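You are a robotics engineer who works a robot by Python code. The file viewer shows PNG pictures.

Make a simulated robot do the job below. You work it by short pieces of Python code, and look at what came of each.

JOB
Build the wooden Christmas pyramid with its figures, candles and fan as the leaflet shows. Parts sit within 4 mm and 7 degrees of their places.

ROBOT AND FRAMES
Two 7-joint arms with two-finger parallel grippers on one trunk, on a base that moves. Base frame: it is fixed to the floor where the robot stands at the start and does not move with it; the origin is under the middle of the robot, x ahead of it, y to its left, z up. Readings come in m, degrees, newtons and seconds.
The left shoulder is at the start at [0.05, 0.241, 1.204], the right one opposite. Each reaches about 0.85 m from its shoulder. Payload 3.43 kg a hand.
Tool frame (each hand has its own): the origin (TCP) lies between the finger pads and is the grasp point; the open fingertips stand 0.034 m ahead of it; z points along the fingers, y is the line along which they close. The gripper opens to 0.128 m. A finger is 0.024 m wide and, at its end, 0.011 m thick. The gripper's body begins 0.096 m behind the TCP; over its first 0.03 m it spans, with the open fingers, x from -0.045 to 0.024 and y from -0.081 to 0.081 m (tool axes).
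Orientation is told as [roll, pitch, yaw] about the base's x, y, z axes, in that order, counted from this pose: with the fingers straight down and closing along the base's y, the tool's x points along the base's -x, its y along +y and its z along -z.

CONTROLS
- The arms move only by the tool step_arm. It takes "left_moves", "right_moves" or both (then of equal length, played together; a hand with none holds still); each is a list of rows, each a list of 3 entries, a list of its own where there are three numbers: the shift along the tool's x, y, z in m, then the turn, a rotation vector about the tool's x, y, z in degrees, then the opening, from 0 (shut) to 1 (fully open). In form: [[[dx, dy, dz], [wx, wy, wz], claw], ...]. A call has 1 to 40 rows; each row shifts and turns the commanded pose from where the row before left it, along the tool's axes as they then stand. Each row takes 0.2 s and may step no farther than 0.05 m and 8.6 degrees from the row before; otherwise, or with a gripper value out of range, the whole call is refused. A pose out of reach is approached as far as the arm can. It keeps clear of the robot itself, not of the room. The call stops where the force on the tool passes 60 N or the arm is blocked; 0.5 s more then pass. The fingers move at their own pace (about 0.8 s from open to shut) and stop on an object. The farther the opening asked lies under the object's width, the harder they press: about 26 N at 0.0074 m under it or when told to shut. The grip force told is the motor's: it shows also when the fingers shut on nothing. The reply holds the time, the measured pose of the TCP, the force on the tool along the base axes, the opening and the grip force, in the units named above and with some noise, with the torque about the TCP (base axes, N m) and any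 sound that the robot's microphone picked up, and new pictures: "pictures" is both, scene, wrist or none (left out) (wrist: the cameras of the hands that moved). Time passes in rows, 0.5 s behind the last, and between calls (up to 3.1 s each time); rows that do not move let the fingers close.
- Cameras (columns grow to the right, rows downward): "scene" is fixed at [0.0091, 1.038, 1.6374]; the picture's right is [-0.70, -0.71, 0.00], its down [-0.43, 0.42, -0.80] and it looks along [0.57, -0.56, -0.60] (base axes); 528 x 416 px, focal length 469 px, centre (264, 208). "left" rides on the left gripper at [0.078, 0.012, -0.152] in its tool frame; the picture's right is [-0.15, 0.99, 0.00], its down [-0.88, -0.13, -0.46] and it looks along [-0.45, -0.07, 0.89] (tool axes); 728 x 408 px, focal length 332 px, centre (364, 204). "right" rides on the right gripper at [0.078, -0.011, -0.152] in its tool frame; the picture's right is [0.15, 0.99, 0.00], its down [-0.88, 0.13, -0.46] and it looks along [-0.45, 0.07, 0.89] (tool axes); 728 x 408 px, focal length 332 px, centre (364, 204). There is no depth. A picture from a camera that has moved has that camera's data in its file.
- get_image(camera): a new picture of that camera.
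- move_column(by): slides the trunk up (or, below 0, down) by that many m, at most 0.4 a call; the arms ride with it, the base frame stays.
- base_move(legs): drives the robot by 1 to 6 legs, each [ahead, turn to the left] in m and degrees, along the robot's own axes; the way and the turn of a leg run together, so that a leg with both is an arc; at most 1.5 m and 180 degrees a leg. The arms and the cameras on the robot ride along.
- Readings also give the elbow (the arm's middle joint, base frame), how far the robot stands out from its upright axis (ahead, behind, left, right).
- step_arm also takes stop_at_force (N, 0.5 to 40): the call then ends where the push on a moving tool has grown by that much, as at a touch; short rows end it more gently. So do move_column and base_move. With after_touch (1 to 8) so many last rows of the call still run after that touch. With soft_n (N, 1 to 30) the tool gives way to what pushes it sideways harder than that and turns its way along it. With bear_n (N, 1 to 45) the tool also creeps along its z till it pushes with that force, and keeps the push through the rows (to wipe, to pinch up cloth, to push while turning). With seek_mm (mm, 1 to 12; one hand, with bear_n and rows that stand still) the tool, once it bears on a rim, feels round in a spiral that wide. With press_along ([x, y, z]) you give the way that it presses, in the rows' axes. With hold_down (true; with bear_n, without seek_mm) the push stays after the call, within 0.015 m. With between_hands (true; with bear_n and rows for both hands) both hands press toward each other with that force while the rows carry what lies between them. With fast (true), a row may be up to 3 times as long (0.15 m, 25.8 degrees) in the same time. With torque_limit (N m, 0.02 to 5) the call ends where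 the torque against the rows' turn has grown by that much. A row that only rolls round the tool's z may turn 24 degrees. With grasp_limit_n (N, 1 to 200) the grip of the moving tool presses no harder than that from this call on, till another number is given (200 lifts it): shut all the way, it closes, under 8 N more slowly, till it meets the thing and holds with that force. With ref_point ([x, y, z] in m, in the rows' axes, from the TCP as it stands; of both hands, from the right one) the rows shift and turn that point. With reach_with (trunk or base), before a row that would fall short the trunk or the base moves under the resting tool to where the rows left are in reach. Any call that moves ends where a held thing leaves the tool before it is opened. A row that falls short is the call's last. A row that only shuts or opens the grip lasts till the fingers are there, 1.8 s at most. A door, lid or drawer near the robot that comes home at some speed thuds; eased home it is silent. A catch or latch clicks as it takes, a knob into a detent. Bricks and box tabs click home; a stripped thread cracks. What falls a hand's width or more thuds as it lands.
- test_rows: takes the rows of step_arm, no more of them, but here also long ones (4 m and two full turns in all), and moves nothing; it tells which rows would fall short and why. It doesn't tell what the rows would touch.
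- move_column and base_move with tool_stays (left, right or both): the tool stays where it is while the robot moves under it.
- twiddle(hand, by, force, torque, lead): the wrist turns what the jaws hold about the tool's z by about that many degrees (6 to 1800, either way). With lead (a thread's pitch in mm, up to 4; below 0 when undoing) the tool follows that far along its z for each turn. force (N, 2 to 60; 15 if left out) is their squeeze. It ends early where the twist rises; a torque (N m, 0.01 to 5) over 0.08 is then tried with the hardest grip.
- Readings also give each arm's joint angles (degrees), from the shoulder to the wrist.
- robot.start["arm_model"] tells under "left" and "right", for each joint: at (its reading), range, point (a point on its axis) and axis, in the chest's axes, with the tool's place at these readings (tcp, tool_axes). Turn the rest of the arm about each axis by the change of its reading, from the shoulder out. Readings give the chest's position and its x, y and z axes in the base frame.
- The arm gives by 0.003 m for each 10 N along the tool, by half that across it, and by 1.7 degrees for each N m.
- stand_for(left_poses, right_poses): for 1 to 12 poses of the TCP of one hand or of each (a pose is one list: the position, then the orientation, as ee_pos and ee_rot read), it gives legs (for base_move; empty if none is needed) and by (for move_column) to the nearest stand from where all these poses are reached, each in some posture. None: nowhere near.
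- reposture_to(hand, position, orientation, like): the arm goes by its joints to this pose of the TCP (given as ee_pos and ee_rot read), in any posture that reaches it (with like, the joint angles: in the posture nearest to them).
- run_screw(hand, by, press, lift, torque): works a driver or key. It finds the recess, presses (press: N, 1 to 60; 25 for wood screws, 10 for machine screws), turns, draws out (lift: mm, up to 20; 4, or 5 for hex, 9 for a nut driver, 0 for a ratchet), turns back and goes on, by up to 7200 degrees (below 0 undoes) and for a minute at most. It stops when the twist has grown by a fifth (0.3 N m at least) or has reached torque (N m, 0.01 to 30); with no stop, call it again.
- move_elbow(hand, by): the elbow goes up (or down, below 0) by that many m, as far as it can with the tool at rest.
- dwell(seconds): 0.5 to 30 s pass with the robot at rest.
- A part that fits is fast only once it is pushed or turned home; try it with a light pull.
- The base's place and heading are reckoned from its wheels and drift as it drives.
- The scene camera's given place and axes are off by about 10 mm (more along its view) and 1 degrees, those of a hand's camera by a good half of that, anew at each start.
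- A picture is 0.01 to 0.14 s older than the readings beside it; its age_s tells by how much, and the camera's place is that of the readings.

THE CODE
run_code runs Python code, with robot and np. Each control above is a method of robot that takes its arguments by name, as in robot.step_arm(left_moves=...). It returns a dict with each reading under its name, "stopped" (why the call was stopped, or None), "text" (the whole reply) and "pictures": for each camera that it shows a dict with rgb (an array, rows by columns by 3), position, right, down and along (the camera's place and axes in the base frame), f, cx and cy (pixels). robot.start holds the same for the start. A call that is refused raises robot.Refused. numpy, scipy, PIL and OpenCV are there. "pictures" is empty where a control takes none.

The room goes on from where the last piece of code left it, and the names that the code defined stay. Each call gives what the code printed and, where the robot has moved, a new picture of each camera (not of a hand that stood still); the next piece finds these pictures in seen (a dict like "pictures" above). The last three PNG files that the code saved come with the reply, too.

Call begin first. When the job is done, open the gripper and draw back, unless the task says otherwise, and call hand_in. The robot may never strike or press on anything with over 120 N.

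Request:
begin()

```text
The code runs in /workdir/runs/start0.
t: 0.0
left_ee_pos: [0.4007, 0.3845, 1.1575]
left_ee_rot: [0.1, 0.1, 0.1]
left_wrist_force: [-0.3, -0.9, 0.2]
left_wrist_torque: [0.0, 0.0, 0.01]
left_opening: 0.1278
left_finger_force: 0.1
left_joint angles: [-16.2, 125.3, 27.4, 99.8, 124.4, -90.9, 23.7]
left_elbow: [0.1208, 0.4876, 1.3785]
right_ee_pos: [0.3709, -0.0319, 1.1801]
right_ee_rot: [0.1, 0.0, 0.0]
right_wrist_force: [0.6, 0.3, 0.8]
right_wrist_torque: [0.01, -0.04, 0.04]
right_opening: 0.1279
right_finger_force: 0.0
right_joint angles: [118.1, 18.2, -83.3, 95.9, 118.7, -101.5, 82.2]
right_elbow: [0.3156, -0.3203, 1.3479]
trunk travel left (down, up): [-0.375, 0.026]
robot x, y, heading: [0.0012, -0.0003, 0.1]
stands out: [0.446, 0.28, 0.561, 0.376]
chest position: [0.0005, 0.0001, 1.204]
chest axes: [[1.0, 0.0, 0.0], [0.0, 1.0, 0.0], [0.0, 0.0, 1.0]]
at 0 s; pictures: scene, right, left
```

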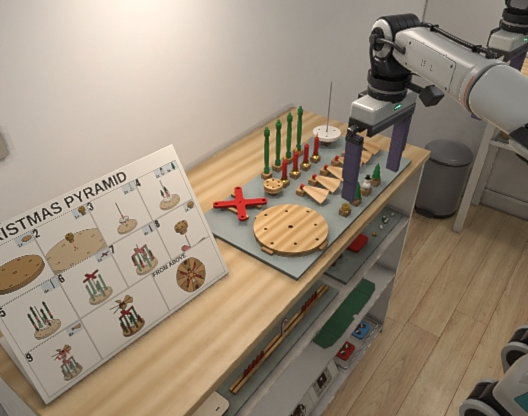

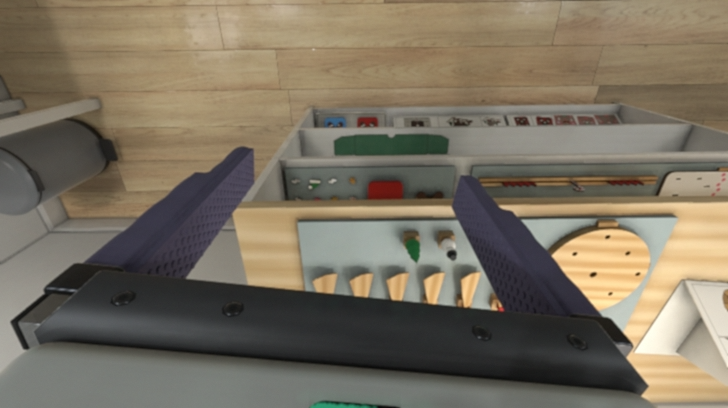

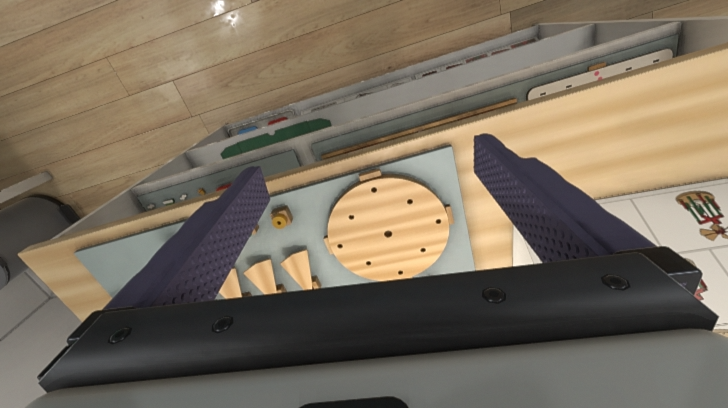

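```python
import os
s=robot.start
for k,v in s.items():
    if k!='pictures': print(k, v)
for k,p in s['pictures'].items():
    print(k,{a:b for a,b in p.items() if a!='rgb'})
from PIL import Image
im=Image.fromarray(s['pictures']['scene']['rgb'])
im.crop((0,130,240,416)).resize((960,1144),Image.LANCZOS).save('leaf.png')
im.crop((190,70,440,300)).resize((1250,1150),Image.LANCZOS).save('parts.png')
```

```text
stopped None
text t: 0.0
left_ee_pos: [0.4007, 0.3845, 1.1575]
left_ee_rot: [0.1, 0.1, 0.1]
left_wrist_force: [-0.3, -0.9, 0.2]
left_wrist_torque: [0.0, 0.0, 0.01]
left_opening: 0.1278
left_finger_force: 0.1
left_joint angles: [-16.2, 125.3, 27.4, 99.8, 124.4, -90.9, 23.7]
left_elbow: [0.1208, 0.4876, 1.3785]
right_ee_pos: [0.3709, -0.0319, 1.1801]
right_ee_rot: [0.1, 0.0, 0.0]
right_wrist_force: [0.6, 0.3, 0.8]
right_wrist_torque: [0.01, -0.04, 0.04]
right_opening: 0.1279
right_finger_force: 0.0
right_joint angles: [118.1, 18.2, -83.3, 95.9, 118.7, -101.5, 82.2]
right_elbow: [0.3156, -0.3203, 1.3479]
trunk travel left (down, up): [-0.375, 0.026]
robot x, y, heading: [0.0012, -0.0003, 0.1]
stands out: [0.446, 0.28, 0.561, 0.376]
chest position: [0.0005, 0.0001, 1.204]
chest axes: [[1.0, 0.0, 0.0], [0.0, 1.0, 0.0], [0.0, 0.0, 1.0]]
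t 0.0
left_ee_pos [0.4007, 0.3845, 1.1575]
left_ee_rot [0.1, 0.1, 0.1]
left_wrist_force [-0.3, -0.9, 0.2]
left_wrist_torque [0.0, 0.0, 0.01]
left_opening 0.1278
left_finger_force 0.1
left_joint angles [-16.2, 125.3, 27.4, 99.8, 124.4, -90.9, 23.7]
left_elbow [0.1208, 0.4876, 1.3785]
right_ee_pos [0.3709, -0.0319, 1.1801]
right_ee_rot [0.1, 0.0, 0.0]
right_wrist_force [0.6, 0.3, 0.8]
right_wrist_torque [0.01, -0.04, 0.04]
right_opening 0.1279
right_finger_force 0.0
right_joint angles [118.1, 18.2, -83.3, 95.9, 118.7, -101.5, 82.2]
right_elbow [0.3156, -0.3203, 1.3479]
trunk travel left (down, up) [-0.375, 0.026]
robot x, y, heading [0.0012, -0.0003, 0.1]
stands out [0.446, 0.28, 0.561, 0.376]
chest position [0.0005, 0.0001, 1.204]
chest axes [[1.0, 0.0, 0.0], [0.0, 1.0, 0.0], [0.0, 0.0, 1.0]]
arm_model {'left': {'at': [-16.24, 125.28, 27.36, 99.79, 124.43, -90.86, 23.68], 'range': [[-66.0, 170.0], [-23.0, 147.0], [-147.0, 147.0], [2.0, 144.0], [-164.0, 164.0], [-115.0, 115.0], [-172.0, 172.0]], 'point': [[0.05, 0.1767, 0.0], [0.05, 0.2411, 0.0], [0.065, 0.3171, 0.0516], [0.1192, 0.4889, 0.1741], [0.2136, 0.4656, 0.187], [0.4005, 0.384, 0.1902], [0.4006, 0.384, 0.1352]], 'axis': [[0.0, -1.0, 0.0], [0.9601, 0.0, -0.2797], [-0.1615, -0.8163, -0.5546], [0.2384, 0.513, -0.8246], [-0.9162, 0.4004, -0.0158], [-0.4004, -0.9163, -0.0003], [-0.0008, 0.0001, 1.0]], 'slides': [False, False, False, False, False, False, False], 'tcp': [0.4007, 0.3839, -0.0458], 'tool_axes': [[-1.0, -0.0012, -0.0008], [-0.0012, 1.0, -0.0001], [0.0008, -0.0001, -1.0]]}, 'right': {'at': [118.06, 18.19, -83.33, 95.89, 118.66, -101.54, 82.25], 'range': [[-66.0, 170.0], [-23.0, 147.0], [-147.0, 147.0], [2.0, 144.0], [-164.0, 164.0], [-115.0, 115.0], [-172.0, 172.0]], 'point': [[0.05, -0.1768, 0.0], [0.05, -0.2412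, 0.0], [0.128, -0.2702, 0.0416], [0.3143, -0.3191, 0.1435], [0.344, -0.2302, 0.1722], [0.3709, -0.0321, 0.2133], [0.3709, -0.0321, 0.1583]], 'axis': [[0.0, -1.0, 0.0], [0.4704, 0.0, -0.8825], [0.8383, -0.3122, 0.4469], [-0.4992, -0.1103, 0.8594], [0.1318, 0.9707, 0.2012], [0.9909, -0.1346, 0.0002], [0.0004, 0.0011, -1.0]], 'slides': [False, False, False, False, False, False, False], 'tcp': [0.371, -0.0319, -0.0227], 'tool_axes': [[-1.0, -0.0003, -0.0004], [-0.0003, 1.0, 0.0011], [0.0004, 0.0011, -1.0]]}}
scene {'position': array([0.0091, 1.038 , 1.6374]), 'right': array([-0.6999, -0.7142,  0.    ]), 'down': array([-0.4321,  0.4235, -0.7962]), 'along': array([ 0.5687, -0.5573, -0.605 ]), 'f': 469.0, 'cx': 264.0, 'cy': 208.0, 'age_s': 0.088}
right {'position': array([ 0.2935, -0.0419,  1.333 ]), 'right': array([-1.464e-01,  9.892e-01,  7.000e-04]), 'down': array([0.8804, 0.1301, 0.4559]), 'along': array([ 0.4509,  0.0673, -0.89  ]), 'f': 332.2, 'cx': 364.0, 'cy': 204.0, 'age_s': 0.089}
left {'position': array([0.3236, 0.3948, 1.3107]), 'right': array([ 1.461e-01,  9.893e-01, -6.000e-04]), 'down': array([ 0.8802, -0.1297,  0.4565]), 'along': array([ 0.4514, -0.0672, -0.8897]), 'f': 332.2, 'cx': 364.0, 'cy': 204.0, 'age_s': 0.083}
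at 0 s; pictures: leaf.png, parts.png
```

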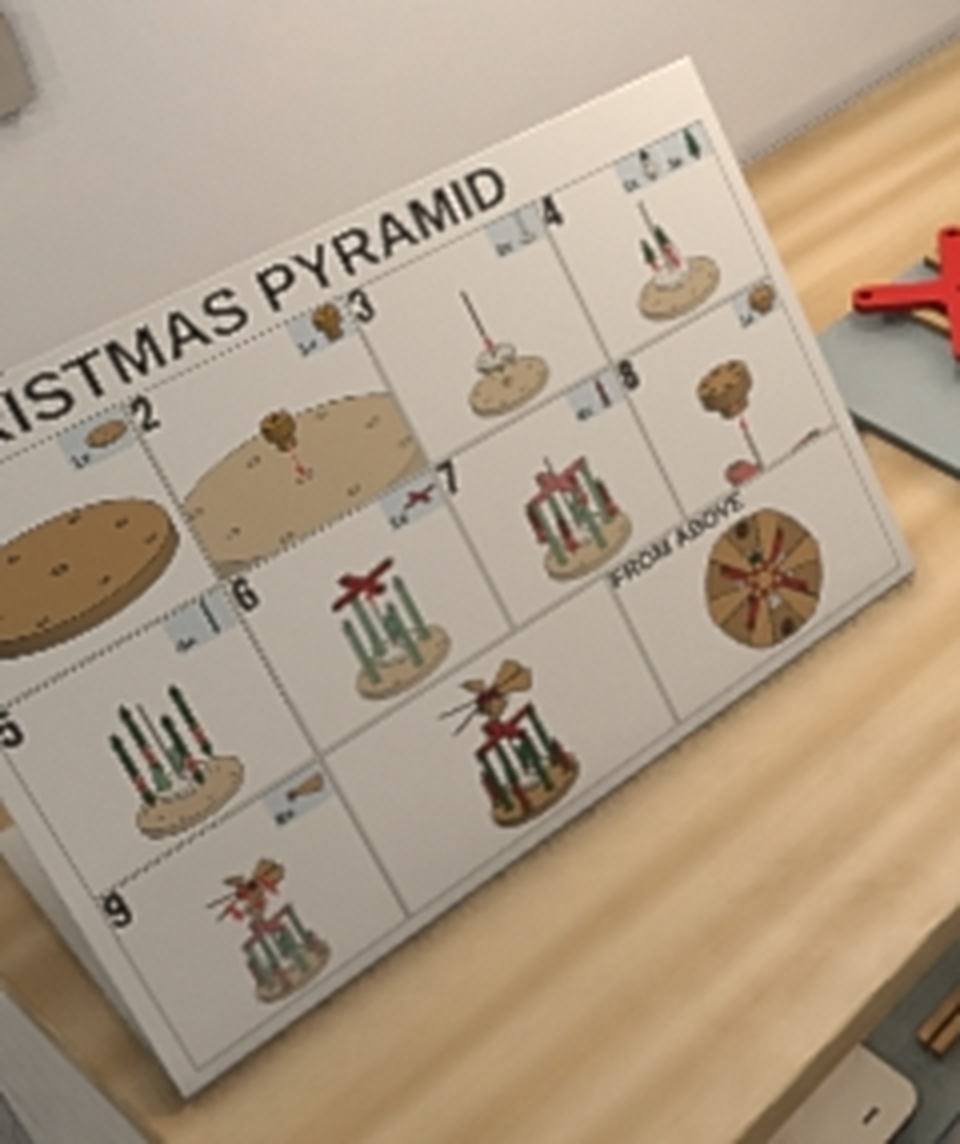

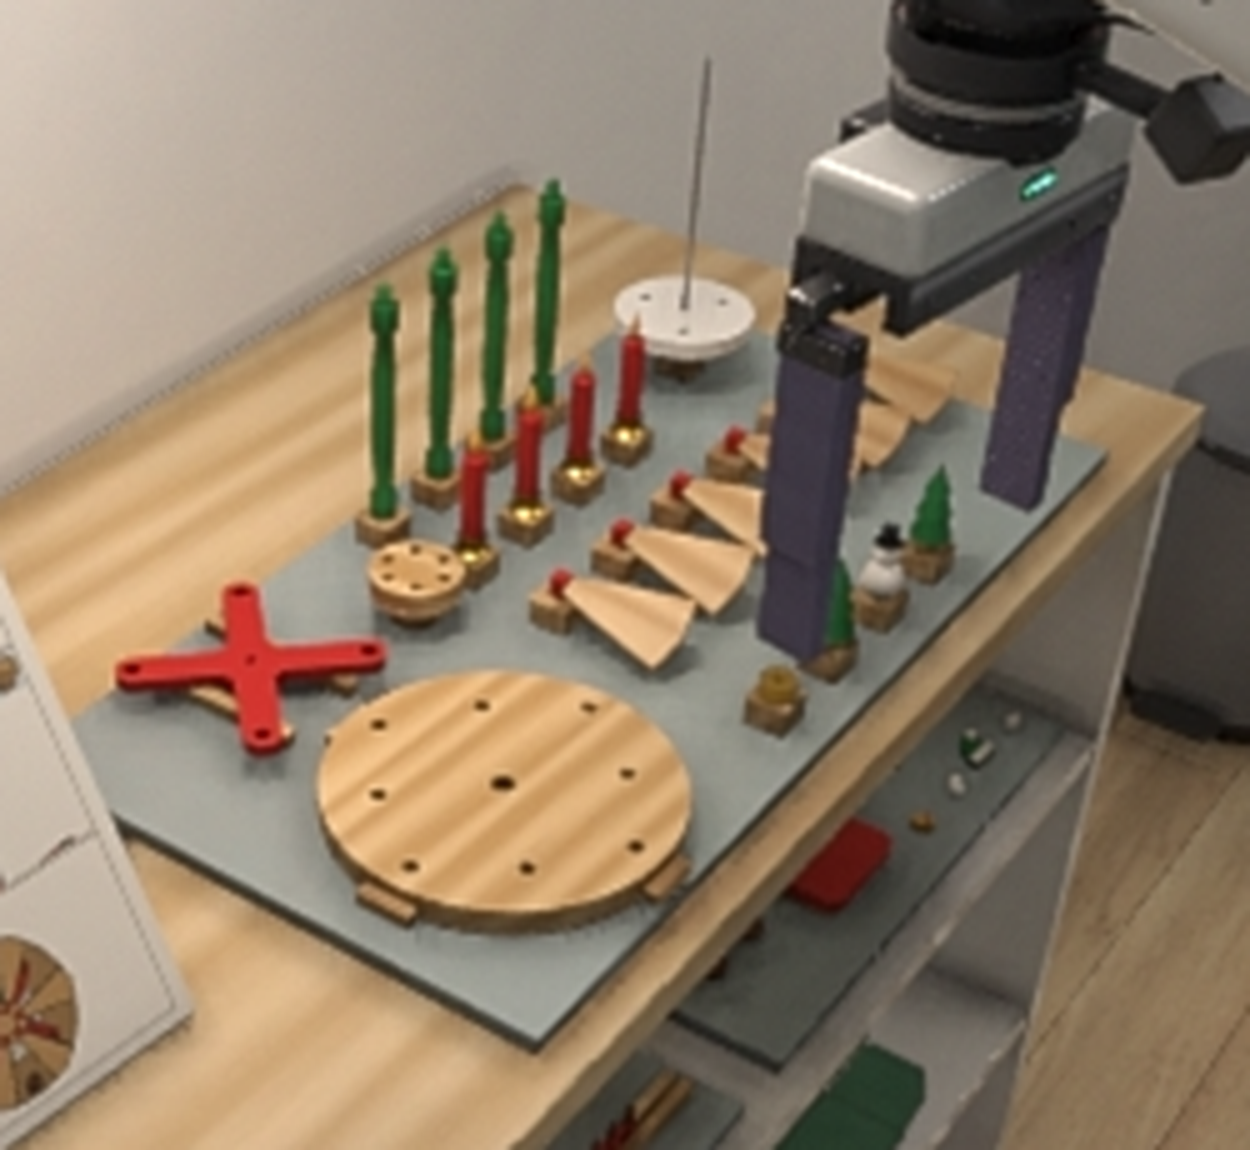

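```python
import numpy as np, cv2, pickle
from scipy.spatial.transform import Rotation as Rot
from PIL import Image, ImageDraw
np.set_printoptions(precision=4, suppress=True, linewidth=150)
R0=np.diag([-1.,1.,-1.])
def rpy2R(rpy): return Rot.from_euler('xyz',rpy,degrees=True).as_matrix()@R0
def R2rpy(R): return Rot.from_matrix(R@R0.T).as_euler('xyz',degrees=True)
def ray(p,u,v):
    d=np.array(p['along'])+np.array(p['right'])*(u-p['cx'])/p['f']+np.array(p['down'])*(v-p['cy'])/p['f']
    return np.array(p['position']), d/np.linalg.norm(d)
def tri(obs):
    A=np.zeros((3,3));b=np.zeros(3);rs=[]
    for p,u,v in obs:
        o,d=ray(p,u,v);M=np.eye(3)-np.outer(d,d);A+=M;b+=M@o;rs.append((o,M))
    x=np.linalg.solve(A,b)
    return x,np.array([np.linalg.norm(M@(x-o)) for o,M in rs])
def onz(p,u,v,z):
    o,d=ray(p,u,v);return o+d*(z-o[2])/d[2]
def proj(p,X):
    d=np.asarray(X)-p['position'];zz=d@p['along']
    return np.stack([p['cx']+p['f']*(d@p['right'])/zz,p['cy']+p['f']*(d@p['down'])/zz],-1)
P=s['pictures']
print(tri([(P['scene'],290.6,226.6),(P['left'],388,234),(P['right'],593,275)]))
x,_=tri([(P['scene'],290.6,226.6),(P['left'],388,234),(P['right'],593,275)])
zt=x[2]-0.02
for n,(u,v) in dict(matFL=(297,279),matFR=(411,161),matBL=(200,228),leafBR=(229,274),leafBL=(46,404),tabFR=(430,152),tabBR=(295,107),pillar1=(266,178),pillar4=(298,155),disc=(326,146),cross=(240,208),hub=(273,195),bearing=(344,215),tree=(376,186)).items():
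    print(n,onz(P['scene'],u,v,zt))
```

```text
(array([0.5854, 0.3831, 0.9086]), array([0.009 , 0.0093, 0.0062]))
matFL [0.4777 0.4772 0.8886]
matFR [ 0.5689 -0.1362  0.8886]
matBL [0.7659 0.5203 0.8886]
leafBR [0.594  0.5739 0.8886]
leafBL [0.5788 0.9994 0.8886]
tabFR [ 0.5562 -0.2258  0.8886]
tabBR [ 1.0721 -0.1636  0.8886]
pillar1 [0.811  0.2441 0.8886]
pillar4 [0.8331 0.0829 0.8886]
disc [ 0.8081 -0.0224  0.8886]
cross [0.7573 0.3935 0.8886]
hub [0.7377 0.2895 0.8886]
bearing [0.5466 0.2213 0.8886]
tree [0.5655 0.0517 0.8886]
at 0 s; pictures: none, as the robot has not moved
```

```python
ST={'r':s}
GRIP={'left':1.0,'right':1.0}
LOG=[]
def upd(r):
    if 'left_ee_pos' in r: ST['r']=r
    return r
def pose(h):
    r=ST['r'];return np.array(r[h+'_ee_pos']),rpy2R(r[h+'_ee_rot'])
def mkrows(p0,Ra,p1,Rb,g,step=0.03,astep=6.0,n=None):
    rv=Rot.from_matrix(Ra.T@Rb).as_rotvec()
    if n is None: n=max(1,int(np.ceil(max(np.linalg.norm(p1-p0)/step,np.degrees(np.linalg.norm(rv))/astep)-1e-9)))
    rows=[];R=Ra.copy();dR=Rot.from_rotvec(rv/n).as_matrix()
    for i in range(n):
        rows.append([(R.T@((p1-p0)/n)).tolist(),np.degrees(rv/n).tolist(),float(g)]);R=R@dR
    return rows
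def asR(o):
    o=np.asarray(o,float);return o if o.shape==(3,3) else rpy2R(o)
def brief(h):
    r=ST['r'];print(h,'pos',r[h+'_ee_pos'],'rot',r[h+'_ee_rot'],'F',r[h+'_wrist_force'],'open',r[h+'_opening'],'gf',r[h+'_finger_force'],'stop',r.get('stopped'))
def test(h,p,o):
    p0,Ra=pose(h);rows=mkrows(p0,Ra,np.array(p,float),asR(o),GRIP[h],step=0.045,astep=8)
    return robot.test_rows(**{h+'_moves':rows})
r=test('left',[0.45,0.70,1.15],[0,-40,0]);print(r['text'])
print(rpy2R([0,-40,0]))
for n,(u,v) in dict(matFR=(297,220),matFL=(677,216),tabFR=(234,208)).items(): print(n,onz(P['right'],u,v,zt))
for n,(u,v) in dict(matFR=(76,251),matFL=(453,146),tabFR=(18,254),e=(727,52)).items(): print(n,onz(P['left'],u,v,zt))
```

```text
every row is in reach
[[-0.766   0.      0.6428]
 [ 0.      1.      0.    ]
 [-0.6428  0.     -0.766 ]]
matFR [ 0.5611 -0.1064  0.8886]
matFL [0.469  0.4692 0.8886]
tabFR [ 0.5541 -0.2017  0.8886]
matFR [ 0.5536 -0.088   0.8886]
matFL [0.4702 0.4908 0.8886]
tabFR [ 0.5457 -0.18    0.8886]
e [0.4036 0.8069 0.8886]
at 0 s; pictures: scene
```

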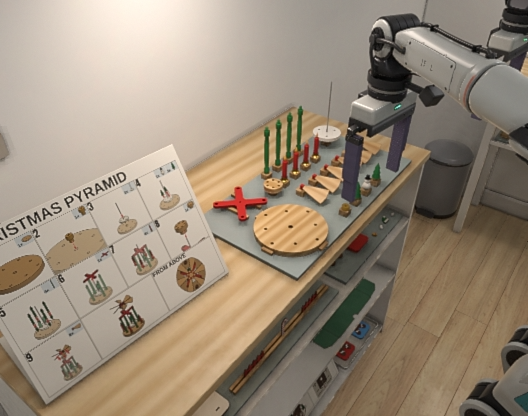

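```python
def step(h,rows,**kw):
    r=robot.step_arm(**{h+'_moves':rows},**kw);upd(r)
    GRIP[h]=rows[-1][2]
    if r['stopped']: print('STOPPED:',r['stopped'])
    for ln in r['text'].split('\n'):
        if any(w in ln.lower() for w in ['sound','short','reach','thud','click','heard']): print('  >>',ln)
    return r
def move(h,p=None,o=None,g=None,step_=0.03,astep=6.0,fix=1,**kw):
    p0,Ra=pose(h)
    p=p0 if p is None else np.array(p,float);Rb=Ra if o is None else asR(o)
    g=GRIP[h] if g is None else g
    rows=mkrows(p0,Ra,p,Rb,g,step_,astep)
    for i in range(0,len(rows),40):
        r=step(h,rows[i:i+40],**kw)
        if r['stopped']: return r
    for k in range(fix):
        p0,Ra=pose(h);e=np.linalg.norm(p-p0);a=np.degrees(Rot.from_matrix(Ra.T@Rb).magnitude())
        if (e>0.0007 or a>0.4) and e<0.02:
            r=step(h,mkrows(p0,Ra,p,Rb,g),**kw)
    return r
PICS={}
def snap(h,name=None):
    r=robot.get_image(camera=h);upd(r);p=r['pictures'][h]
    if h!='scene':
        p['tcp'],p['R']=pose(h);p['hand']=h
    if name: PICS[name]=p
    return p
def show(p,name,box=None,sc=2,rot=False,grid=0,pts=None):
    im=Image.fromarray(p['rgb'] if isinstance(p,dict) else p)
    if box is None: box=(0,0)+im.size
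    im=im.crop(box);im=im.resize((int(im.size[0]*sc),int(im.size[1]*sc)),Image.BICUBIC)
    d=ImageDraw.Draw(im)
    if grid:
        for u in range((box[0]//grid+1)*grid,box[2],grid):
            X=(u-box[0]+.5)*sc;d.line([X,0,X,8],fill=(0,255,255));d.text((X+2,8),str(u),fill=(0,255,255))
        for v in range((box[1]//grid+1)*grid,box[3],grid):
            Y=(v-box[1]+.5)*sc;d.line([0,Y,8,Y],fill=(0,255,255));d.text((10,Y-4),str(v),fill=(0,255,255))
    if pts is not None:
        for u,v in pts:
            X=(u-box[0]+.5)*sc;Y=(v-box[1]+.5)*sc;d.line([X-4,Y,X+4,Y],fill=(255,0,255));d.line([X,Y-4,X,Y+4],fill=(255,0,255))
    if rot: im=im.rotate(180)
    im.save(name+'.png')
r=move('left',[0.50,0.76,1.13],[0,-50,0]);brief('left');print(r['text'])
r=robot.get_image(camera='left');print(r.keys());print(r['text'])
p=r['pictures']['left'];show(p,'a',rot=True)
```

```text
left pos [0.5012, 0.7611, 1.1275] rot [0.2, -50.0, -0.1] F [0.0, 0.7, -0.2] open 0.1278 gf 0.2 stop None
t: 3.8
left_ee_pos: [0.5012, 0.7611, 1.1275]
left_ee_rot: [0.2, -50.0, -0.1]
left_wrist_force: [0.0, 0.7, -0.2]
left_wrist_torque: [0.0, -0.02, 0.01]
left_opening: 0.1278
left_finger_force: 0.2
left_joint angles: [-38.2, 104.6, 28.6, 37.6, 143.8, -58.7, -54.4]
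left_elbow: [0.1196, 0.5399, 1.2628]
right_ee_pos: [0.3709, -0.0319, 1.1801]
right_ee_rot: [0.1, 0.0, 0.0]
right_wrist_force: [-0.7, -0.5, 0.8]
right_wrist_torque: [-0.03, 0.01, -0.01]
right_opening: 0.1279
right_finger_force: 0.1
right_joint angles: [118.1, 18.2, -83.3, 95.9, 118.7, -101.5, 82.2]
right_elbow: [0.3156, -0.3203, 1.3479]
left joints allow a turn about the tool's z of: [120.0, -230.0]
trunk travel left (down, up): [-0.375, 0.026]
robot x, y, heading: [0.0012, -0.0003, 0.1]
stands out: [0.534, 0.28, 0.842, 0.376]
chest position: [0.0005, 0.0001, 1.2039]
chest axes: [[1.0, 0.0, 0.0], [0.0, 1.0, 0.0], [0.0, 0.0, 1.0]]
dict_keys(['stopped', 'text', 'taken', 'pictures'])
taken
at 4 s; pictures: scene, left, a.png
```

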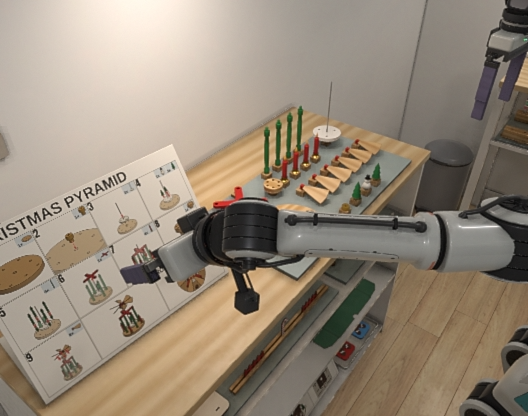

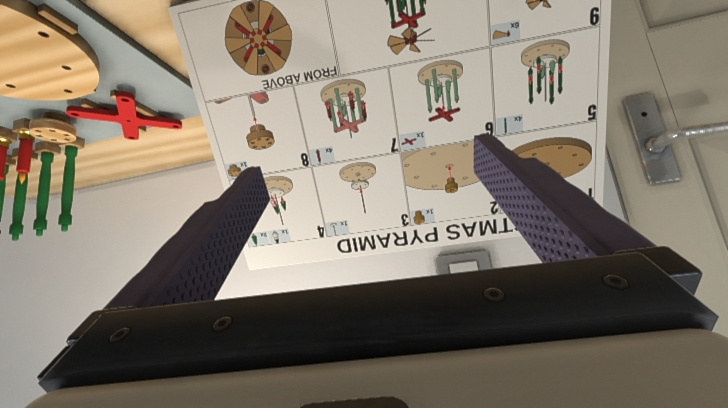

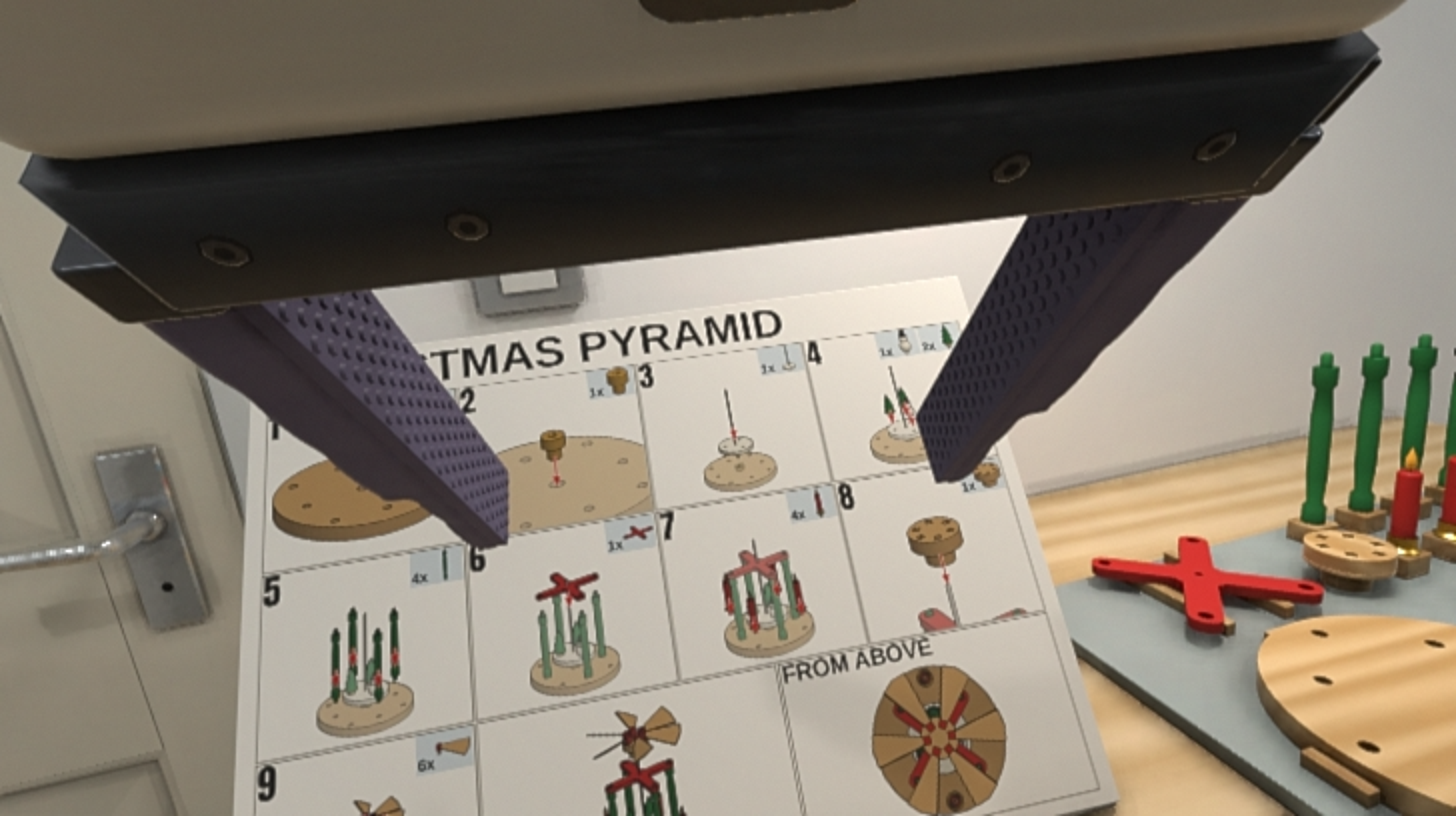

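```python
p=snap('left','leaf0')
S=P['scene']
TR,_=tri([(S,172,144),(p,249.5,270)]);print(TR,_)
BR,_=tri([(S,229,274),(p,171.5,5.5)]);print(BR,_)
n5,_=tri([(S,2,312),(p,728-272/2,408-592/2)]);print(n5,_)
n9,_=tri([(S,29.5,357.5),(p,728-267/2,408-785/2)]);print(n9,_)
```

```text
[0.7831 0.5664 1.1349] [0.008 0.008]
[0.6233 0.5591 0.8496] [0.0081 0.0081]
[0.6724 0.9912 1.0291] [0.0068 0.0068]
[0.624  0.9878 0.9532] [0.0056 0.0056]
at 4 s; pictures: none, as the robot has not moved
```

```python
r=move('left',[0.625,0.68,1.12],[0,-50,0]);brief('left')
p=snap('left','leaf1');show(p,'a',box=(120,0,620,290),sc=3,rot=True)
r=move('left',[0.555,0.70,1.02],[0,-45,0]);brief('left')
p=snap('left','leaf2');show(p,'b',box=(120,0,620,290),sc=3,rot=True)
```

```text
left pos [0.6241, 0.6802, 1.1219] rot [0.2, -50.0, -0.3] F [-0.3, 0.3, 0.4] open 0.1278 gf 0.1 stop None
left pos [0.5544, 0.7009, 1.0218] rot [-0.2, -44.9, 0.4] F [1.4, -0.7, -0.3] open 0.1278 gf 0.0 stop None
at 8 s; pictures: scene, left, a.png, b.png
```

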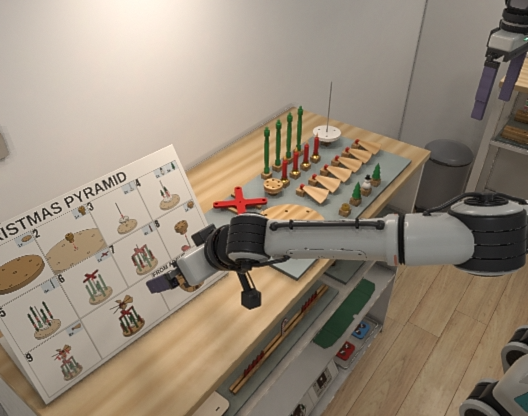

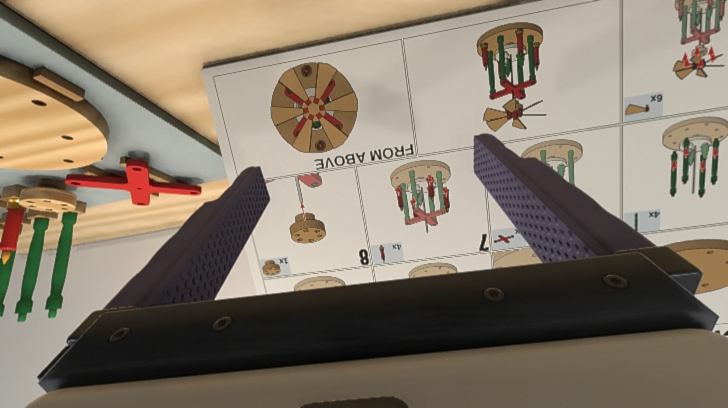

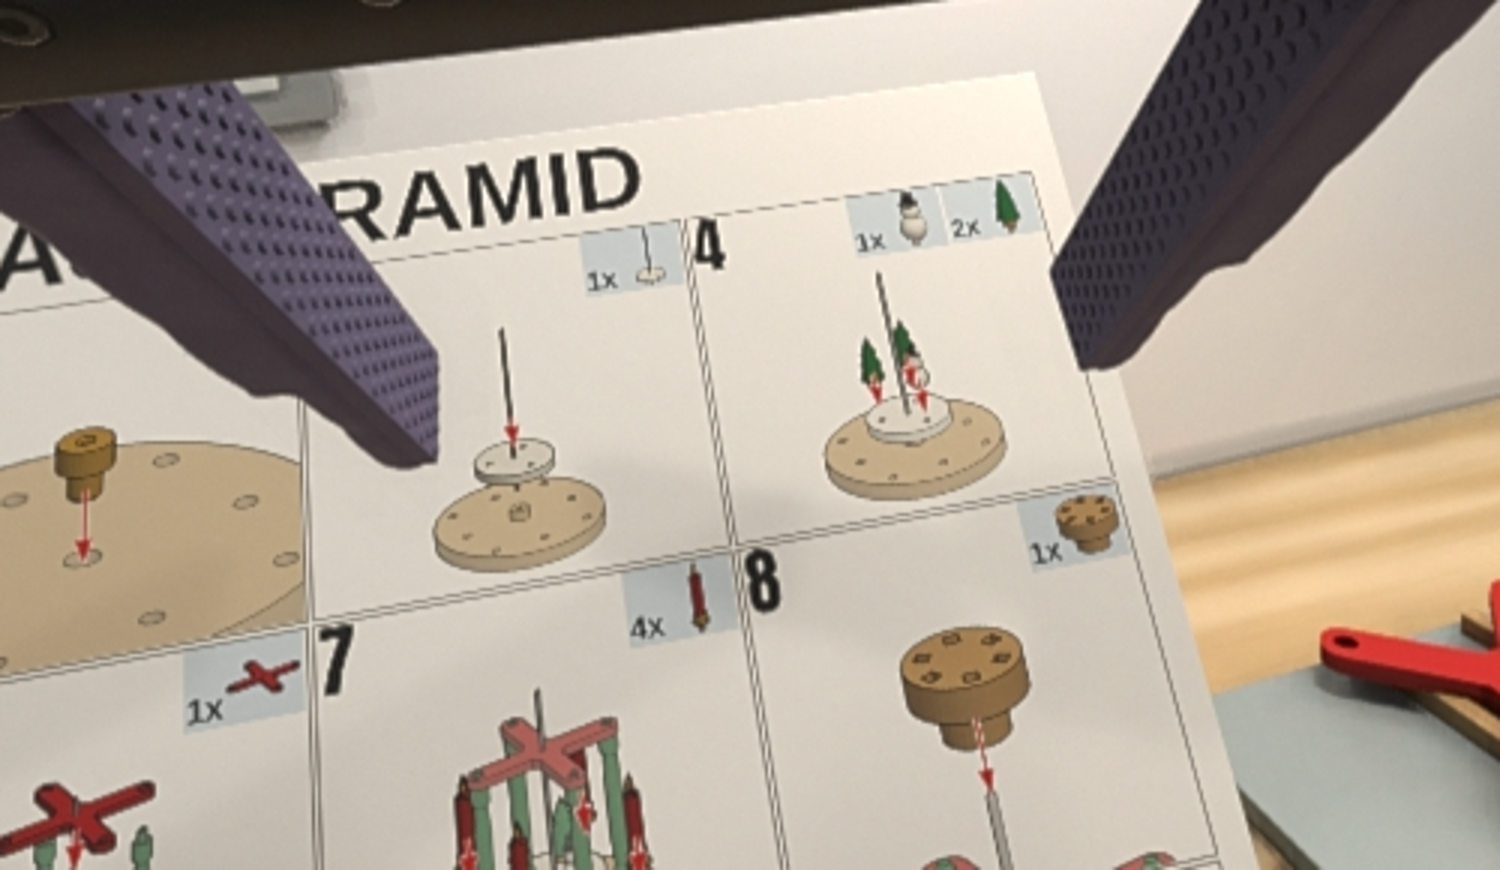

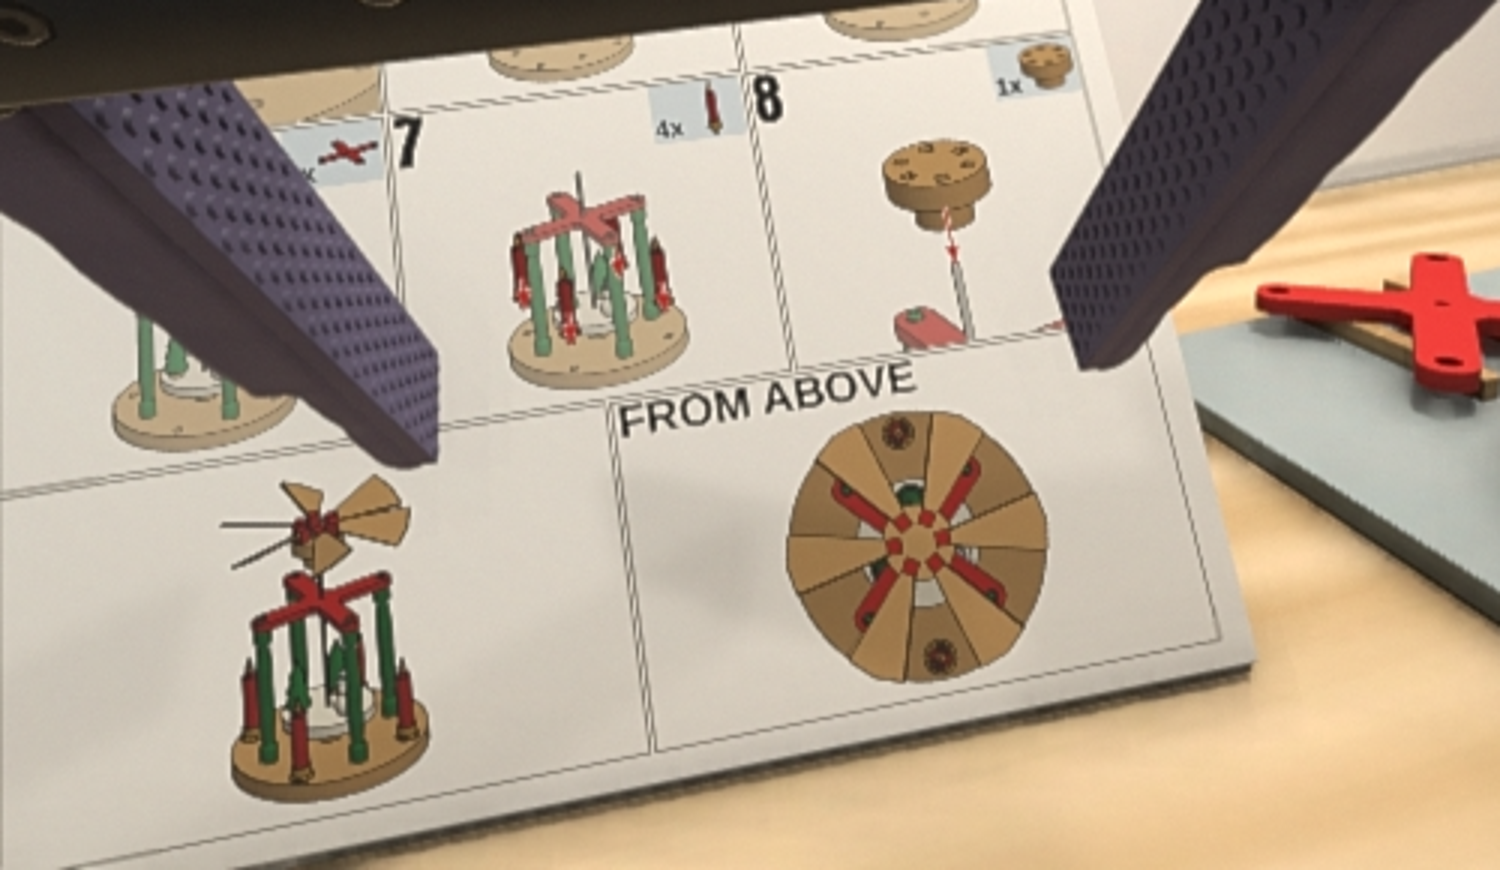

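```python
r=move('left',[0.55,0.84,1.03],[0,-45,12]);brief('left')
p=snap('left','leaf3');show(p,'a',box=(220,0,660,270),sc=3.4,rot=True)
r=move('left',[0.56,0.80,1.12],[0,-55,25]);brief('left')
p=snap('left','leaf4');show(p,'b',box=(220,0,660,270),sc=3.4,rot=True)
show(PICS['leaf2'],'c',box=(260,50,370,160),sc=9,rot=True)
```

```text
>> left hand out of reach, approached as far as the arm can: row 2 (row 2: joint 1, 5 at its end (1 is at the shoulder); short by 0.011 m and 1.0 degrees)
left pos [0.5531, 0.7433, 1.0244] rot [0.1, -45.2, 3.8] F [0.8, 0.5, -0.8] open 0.1278 gf 0.0 stop None
left pos [0.5607, 0.8001, 1.1197] rot [0.3, -54.8, 25.0] F [-0.1, -0.4, -0.9] open 0.1278 gf 0.1 stop None
at 10 s; pictures: scene, left, a.png, b.png, c.png
```

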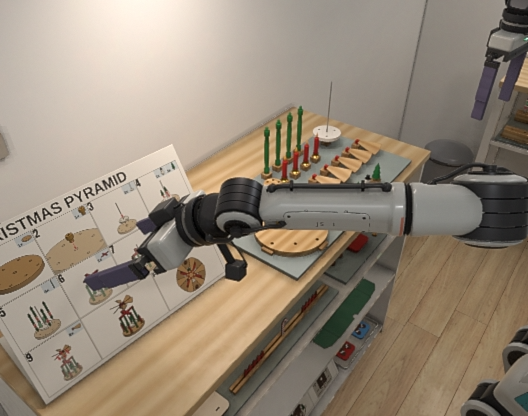

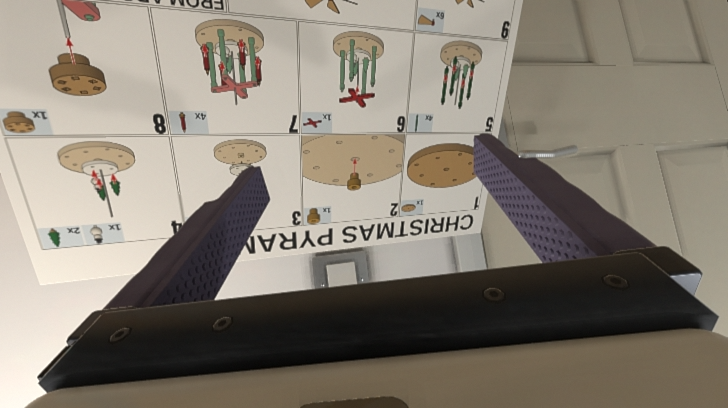

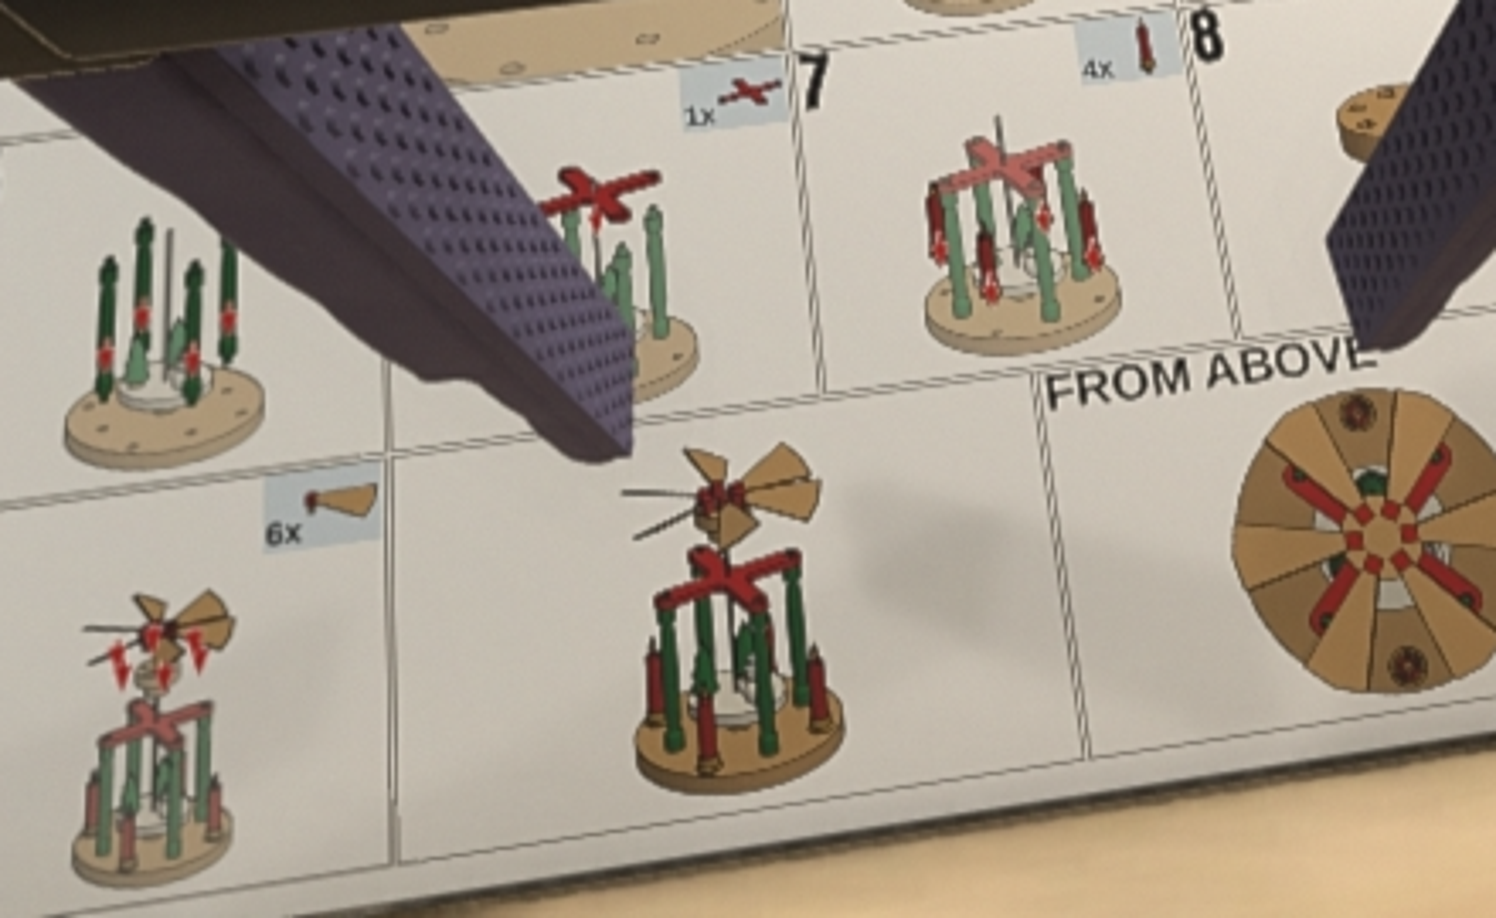

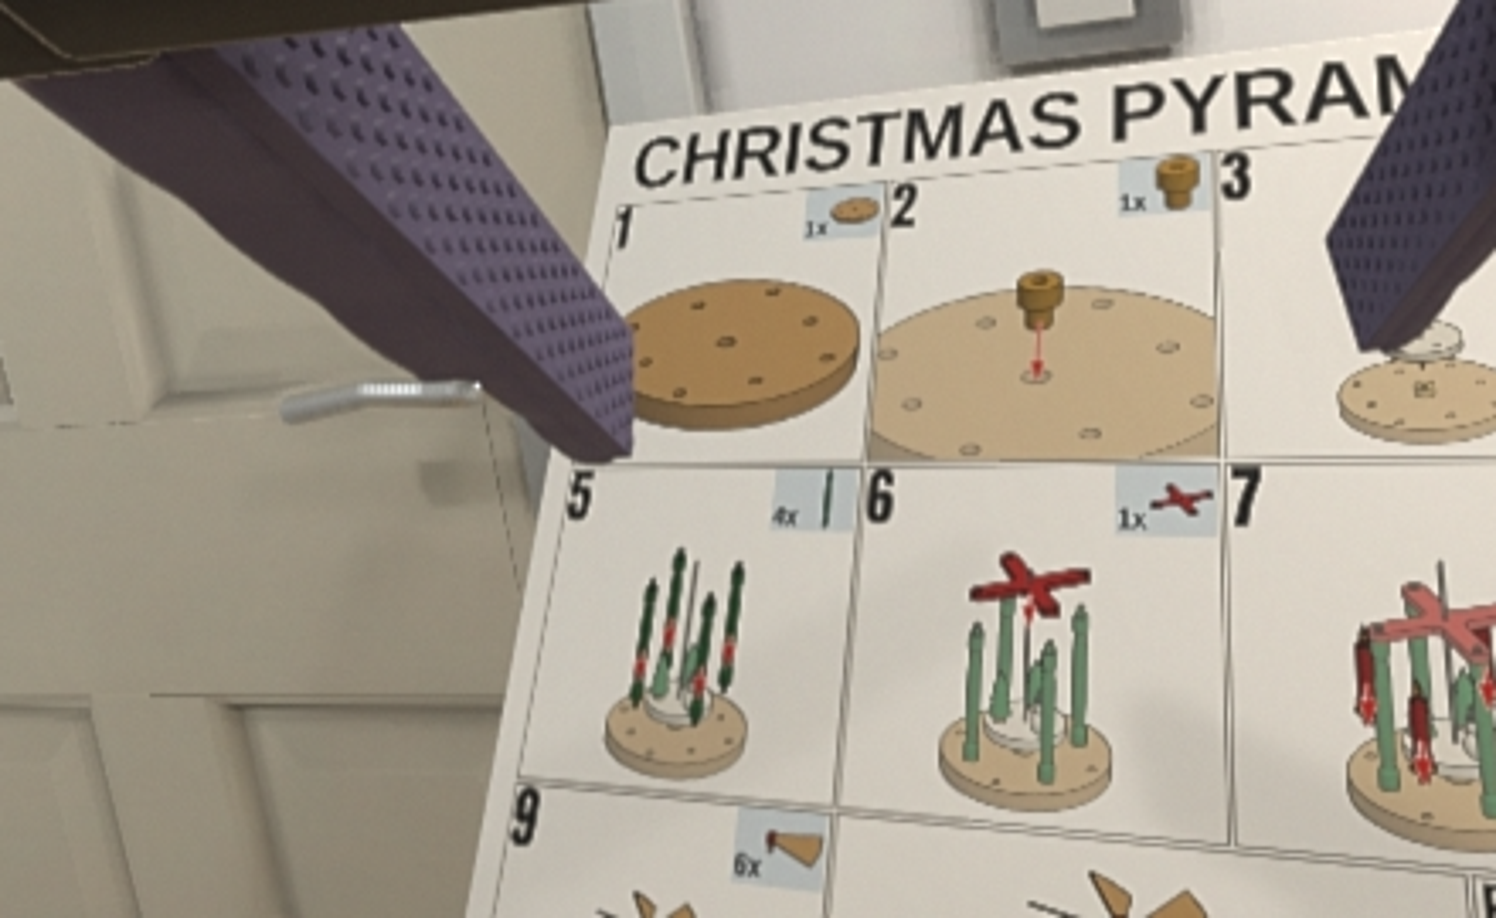

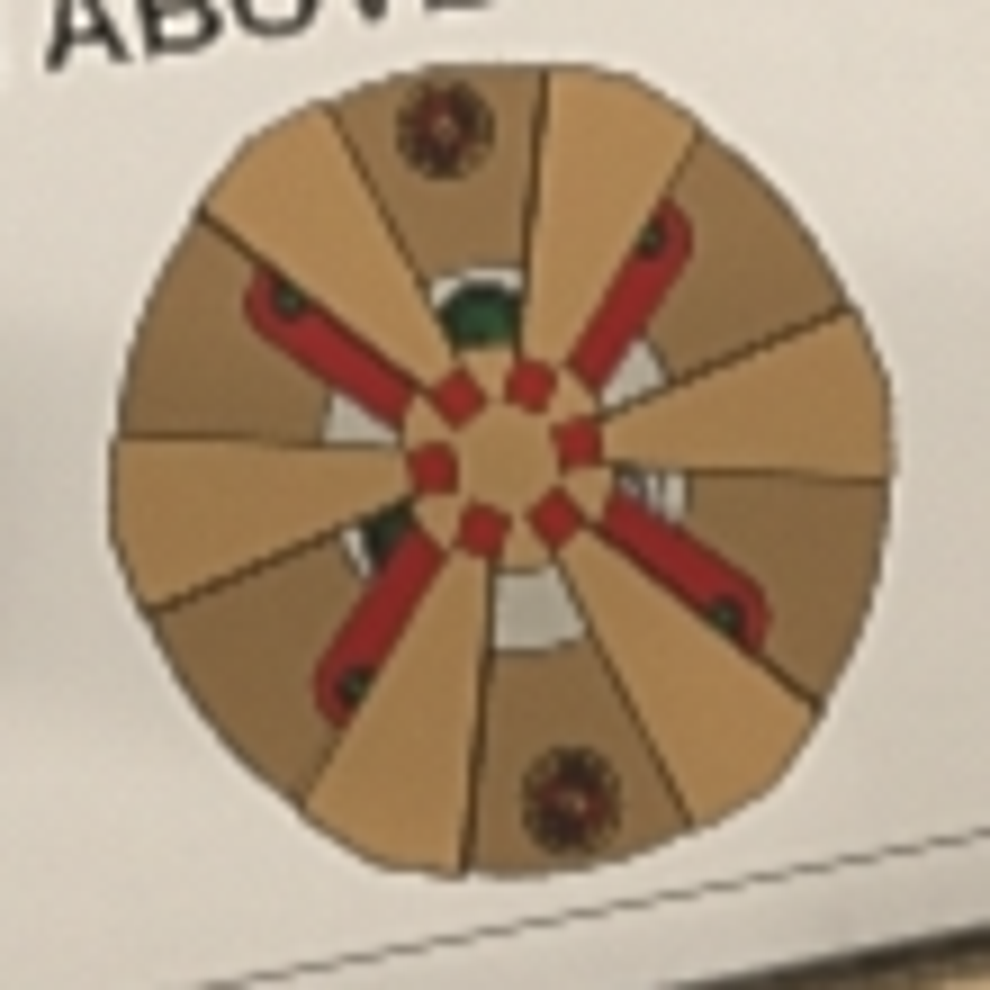

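```python
r=move('left',[0.50,0.62,1.17],[0,-35,0],fix=0);brief('left')
r=move('left',[0.62,0.36,1.13],[0,-10,0]);brief('left')
p=snap('left','sv0');show(p,'a',sc=2,rot=True)
r=move('left',[0.68,0.17,1.15],[0,-25,0]);brief('left')
p=snap('left','sv1');show(p,'b',sc=2,rot=True)
print(r['text'])
```

```text
left pos [0.4974, 0.6182, 1.1712] rot [0.0, -35.0, -0.3] F [0.2, 0.5, 0.2] open 0.1278 gf 0.0 stop None
left pos [0.6196, 0.3587, 1.13] rot [-0.1, -10.2, 0.0] F [-0.4, -0.2, 0.1] open 0.1278 gf 0.0 stop None
  >> left hand out of reach, approached as far as the arm can: row 3 (row 3: joint 1, 2 at its end (1 is at the shoulder); short by 0.02 m and 1.0 degrees)
left pos [0.6387, 0.2964, 1.1374] rot [0.0, -15.2, 0.0] F [-0.9, -0.7, 0.0] open 0.1278 gf 0.1 stop None
t: 16.5
left_ee_pos: [0.6387, 0.2964, 1.1374]
left_ee_rot: [0.0, -15.2, 0.0]
left_wrist_force: [-0.9, -0.7, 0.0]
left_wrist_torque: [0.02, 0.01, 0.0]
left_opening: 0.1278
left_finger_force: 0.1
left_joint angles: [-66.7, 146.5, 76.3, 57.9, 100.6, -85.9, 23.2]
left_elbow: [0.2982, 0.3981, 1.3083]
left hand out of reach, approached as far as the arm can: row 3 (row 3: joint 1, 2 at its end (1 is at the shoulder); short by 0.02 m and 1.0 degrees)
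right_ee_pos: [0.3708, -0.0317, 1.1799]
right_ee_rot: [0.0, 0.0, 0.0]
right_wrist_force: [-0.4, -0.2, 0.7]
right_wrist_torque: [-0.02, 0.02, 0.01]
right_opening: 0.1279
right_finger_force: 0.0
right_joint angles: [117.9, 18.3, -83.5, 96.2, 118.5, -101.3, 82.3]
right_elbow: [0.3159, -0.318, 1.3483]
left joints allow a turn about the tool's z of: [190.0, -150.0]
trunk travel left (down, up): [-0.375, 0.026]
robot x, y, heading: [0.0012, -0.0003, 0.1]
stands out: [0.659, 0.28, 0.461, 0.376]
chest position: [-0.0003, 0.0009, 1.206]
chest axes: [[1.0, 0.0001, 0.0], [-0.0001, 1.0, -0.0001], [0.0, 0.0001, 1.0]]
at 16 s; pictures: scene, left, a.png, b.png
```

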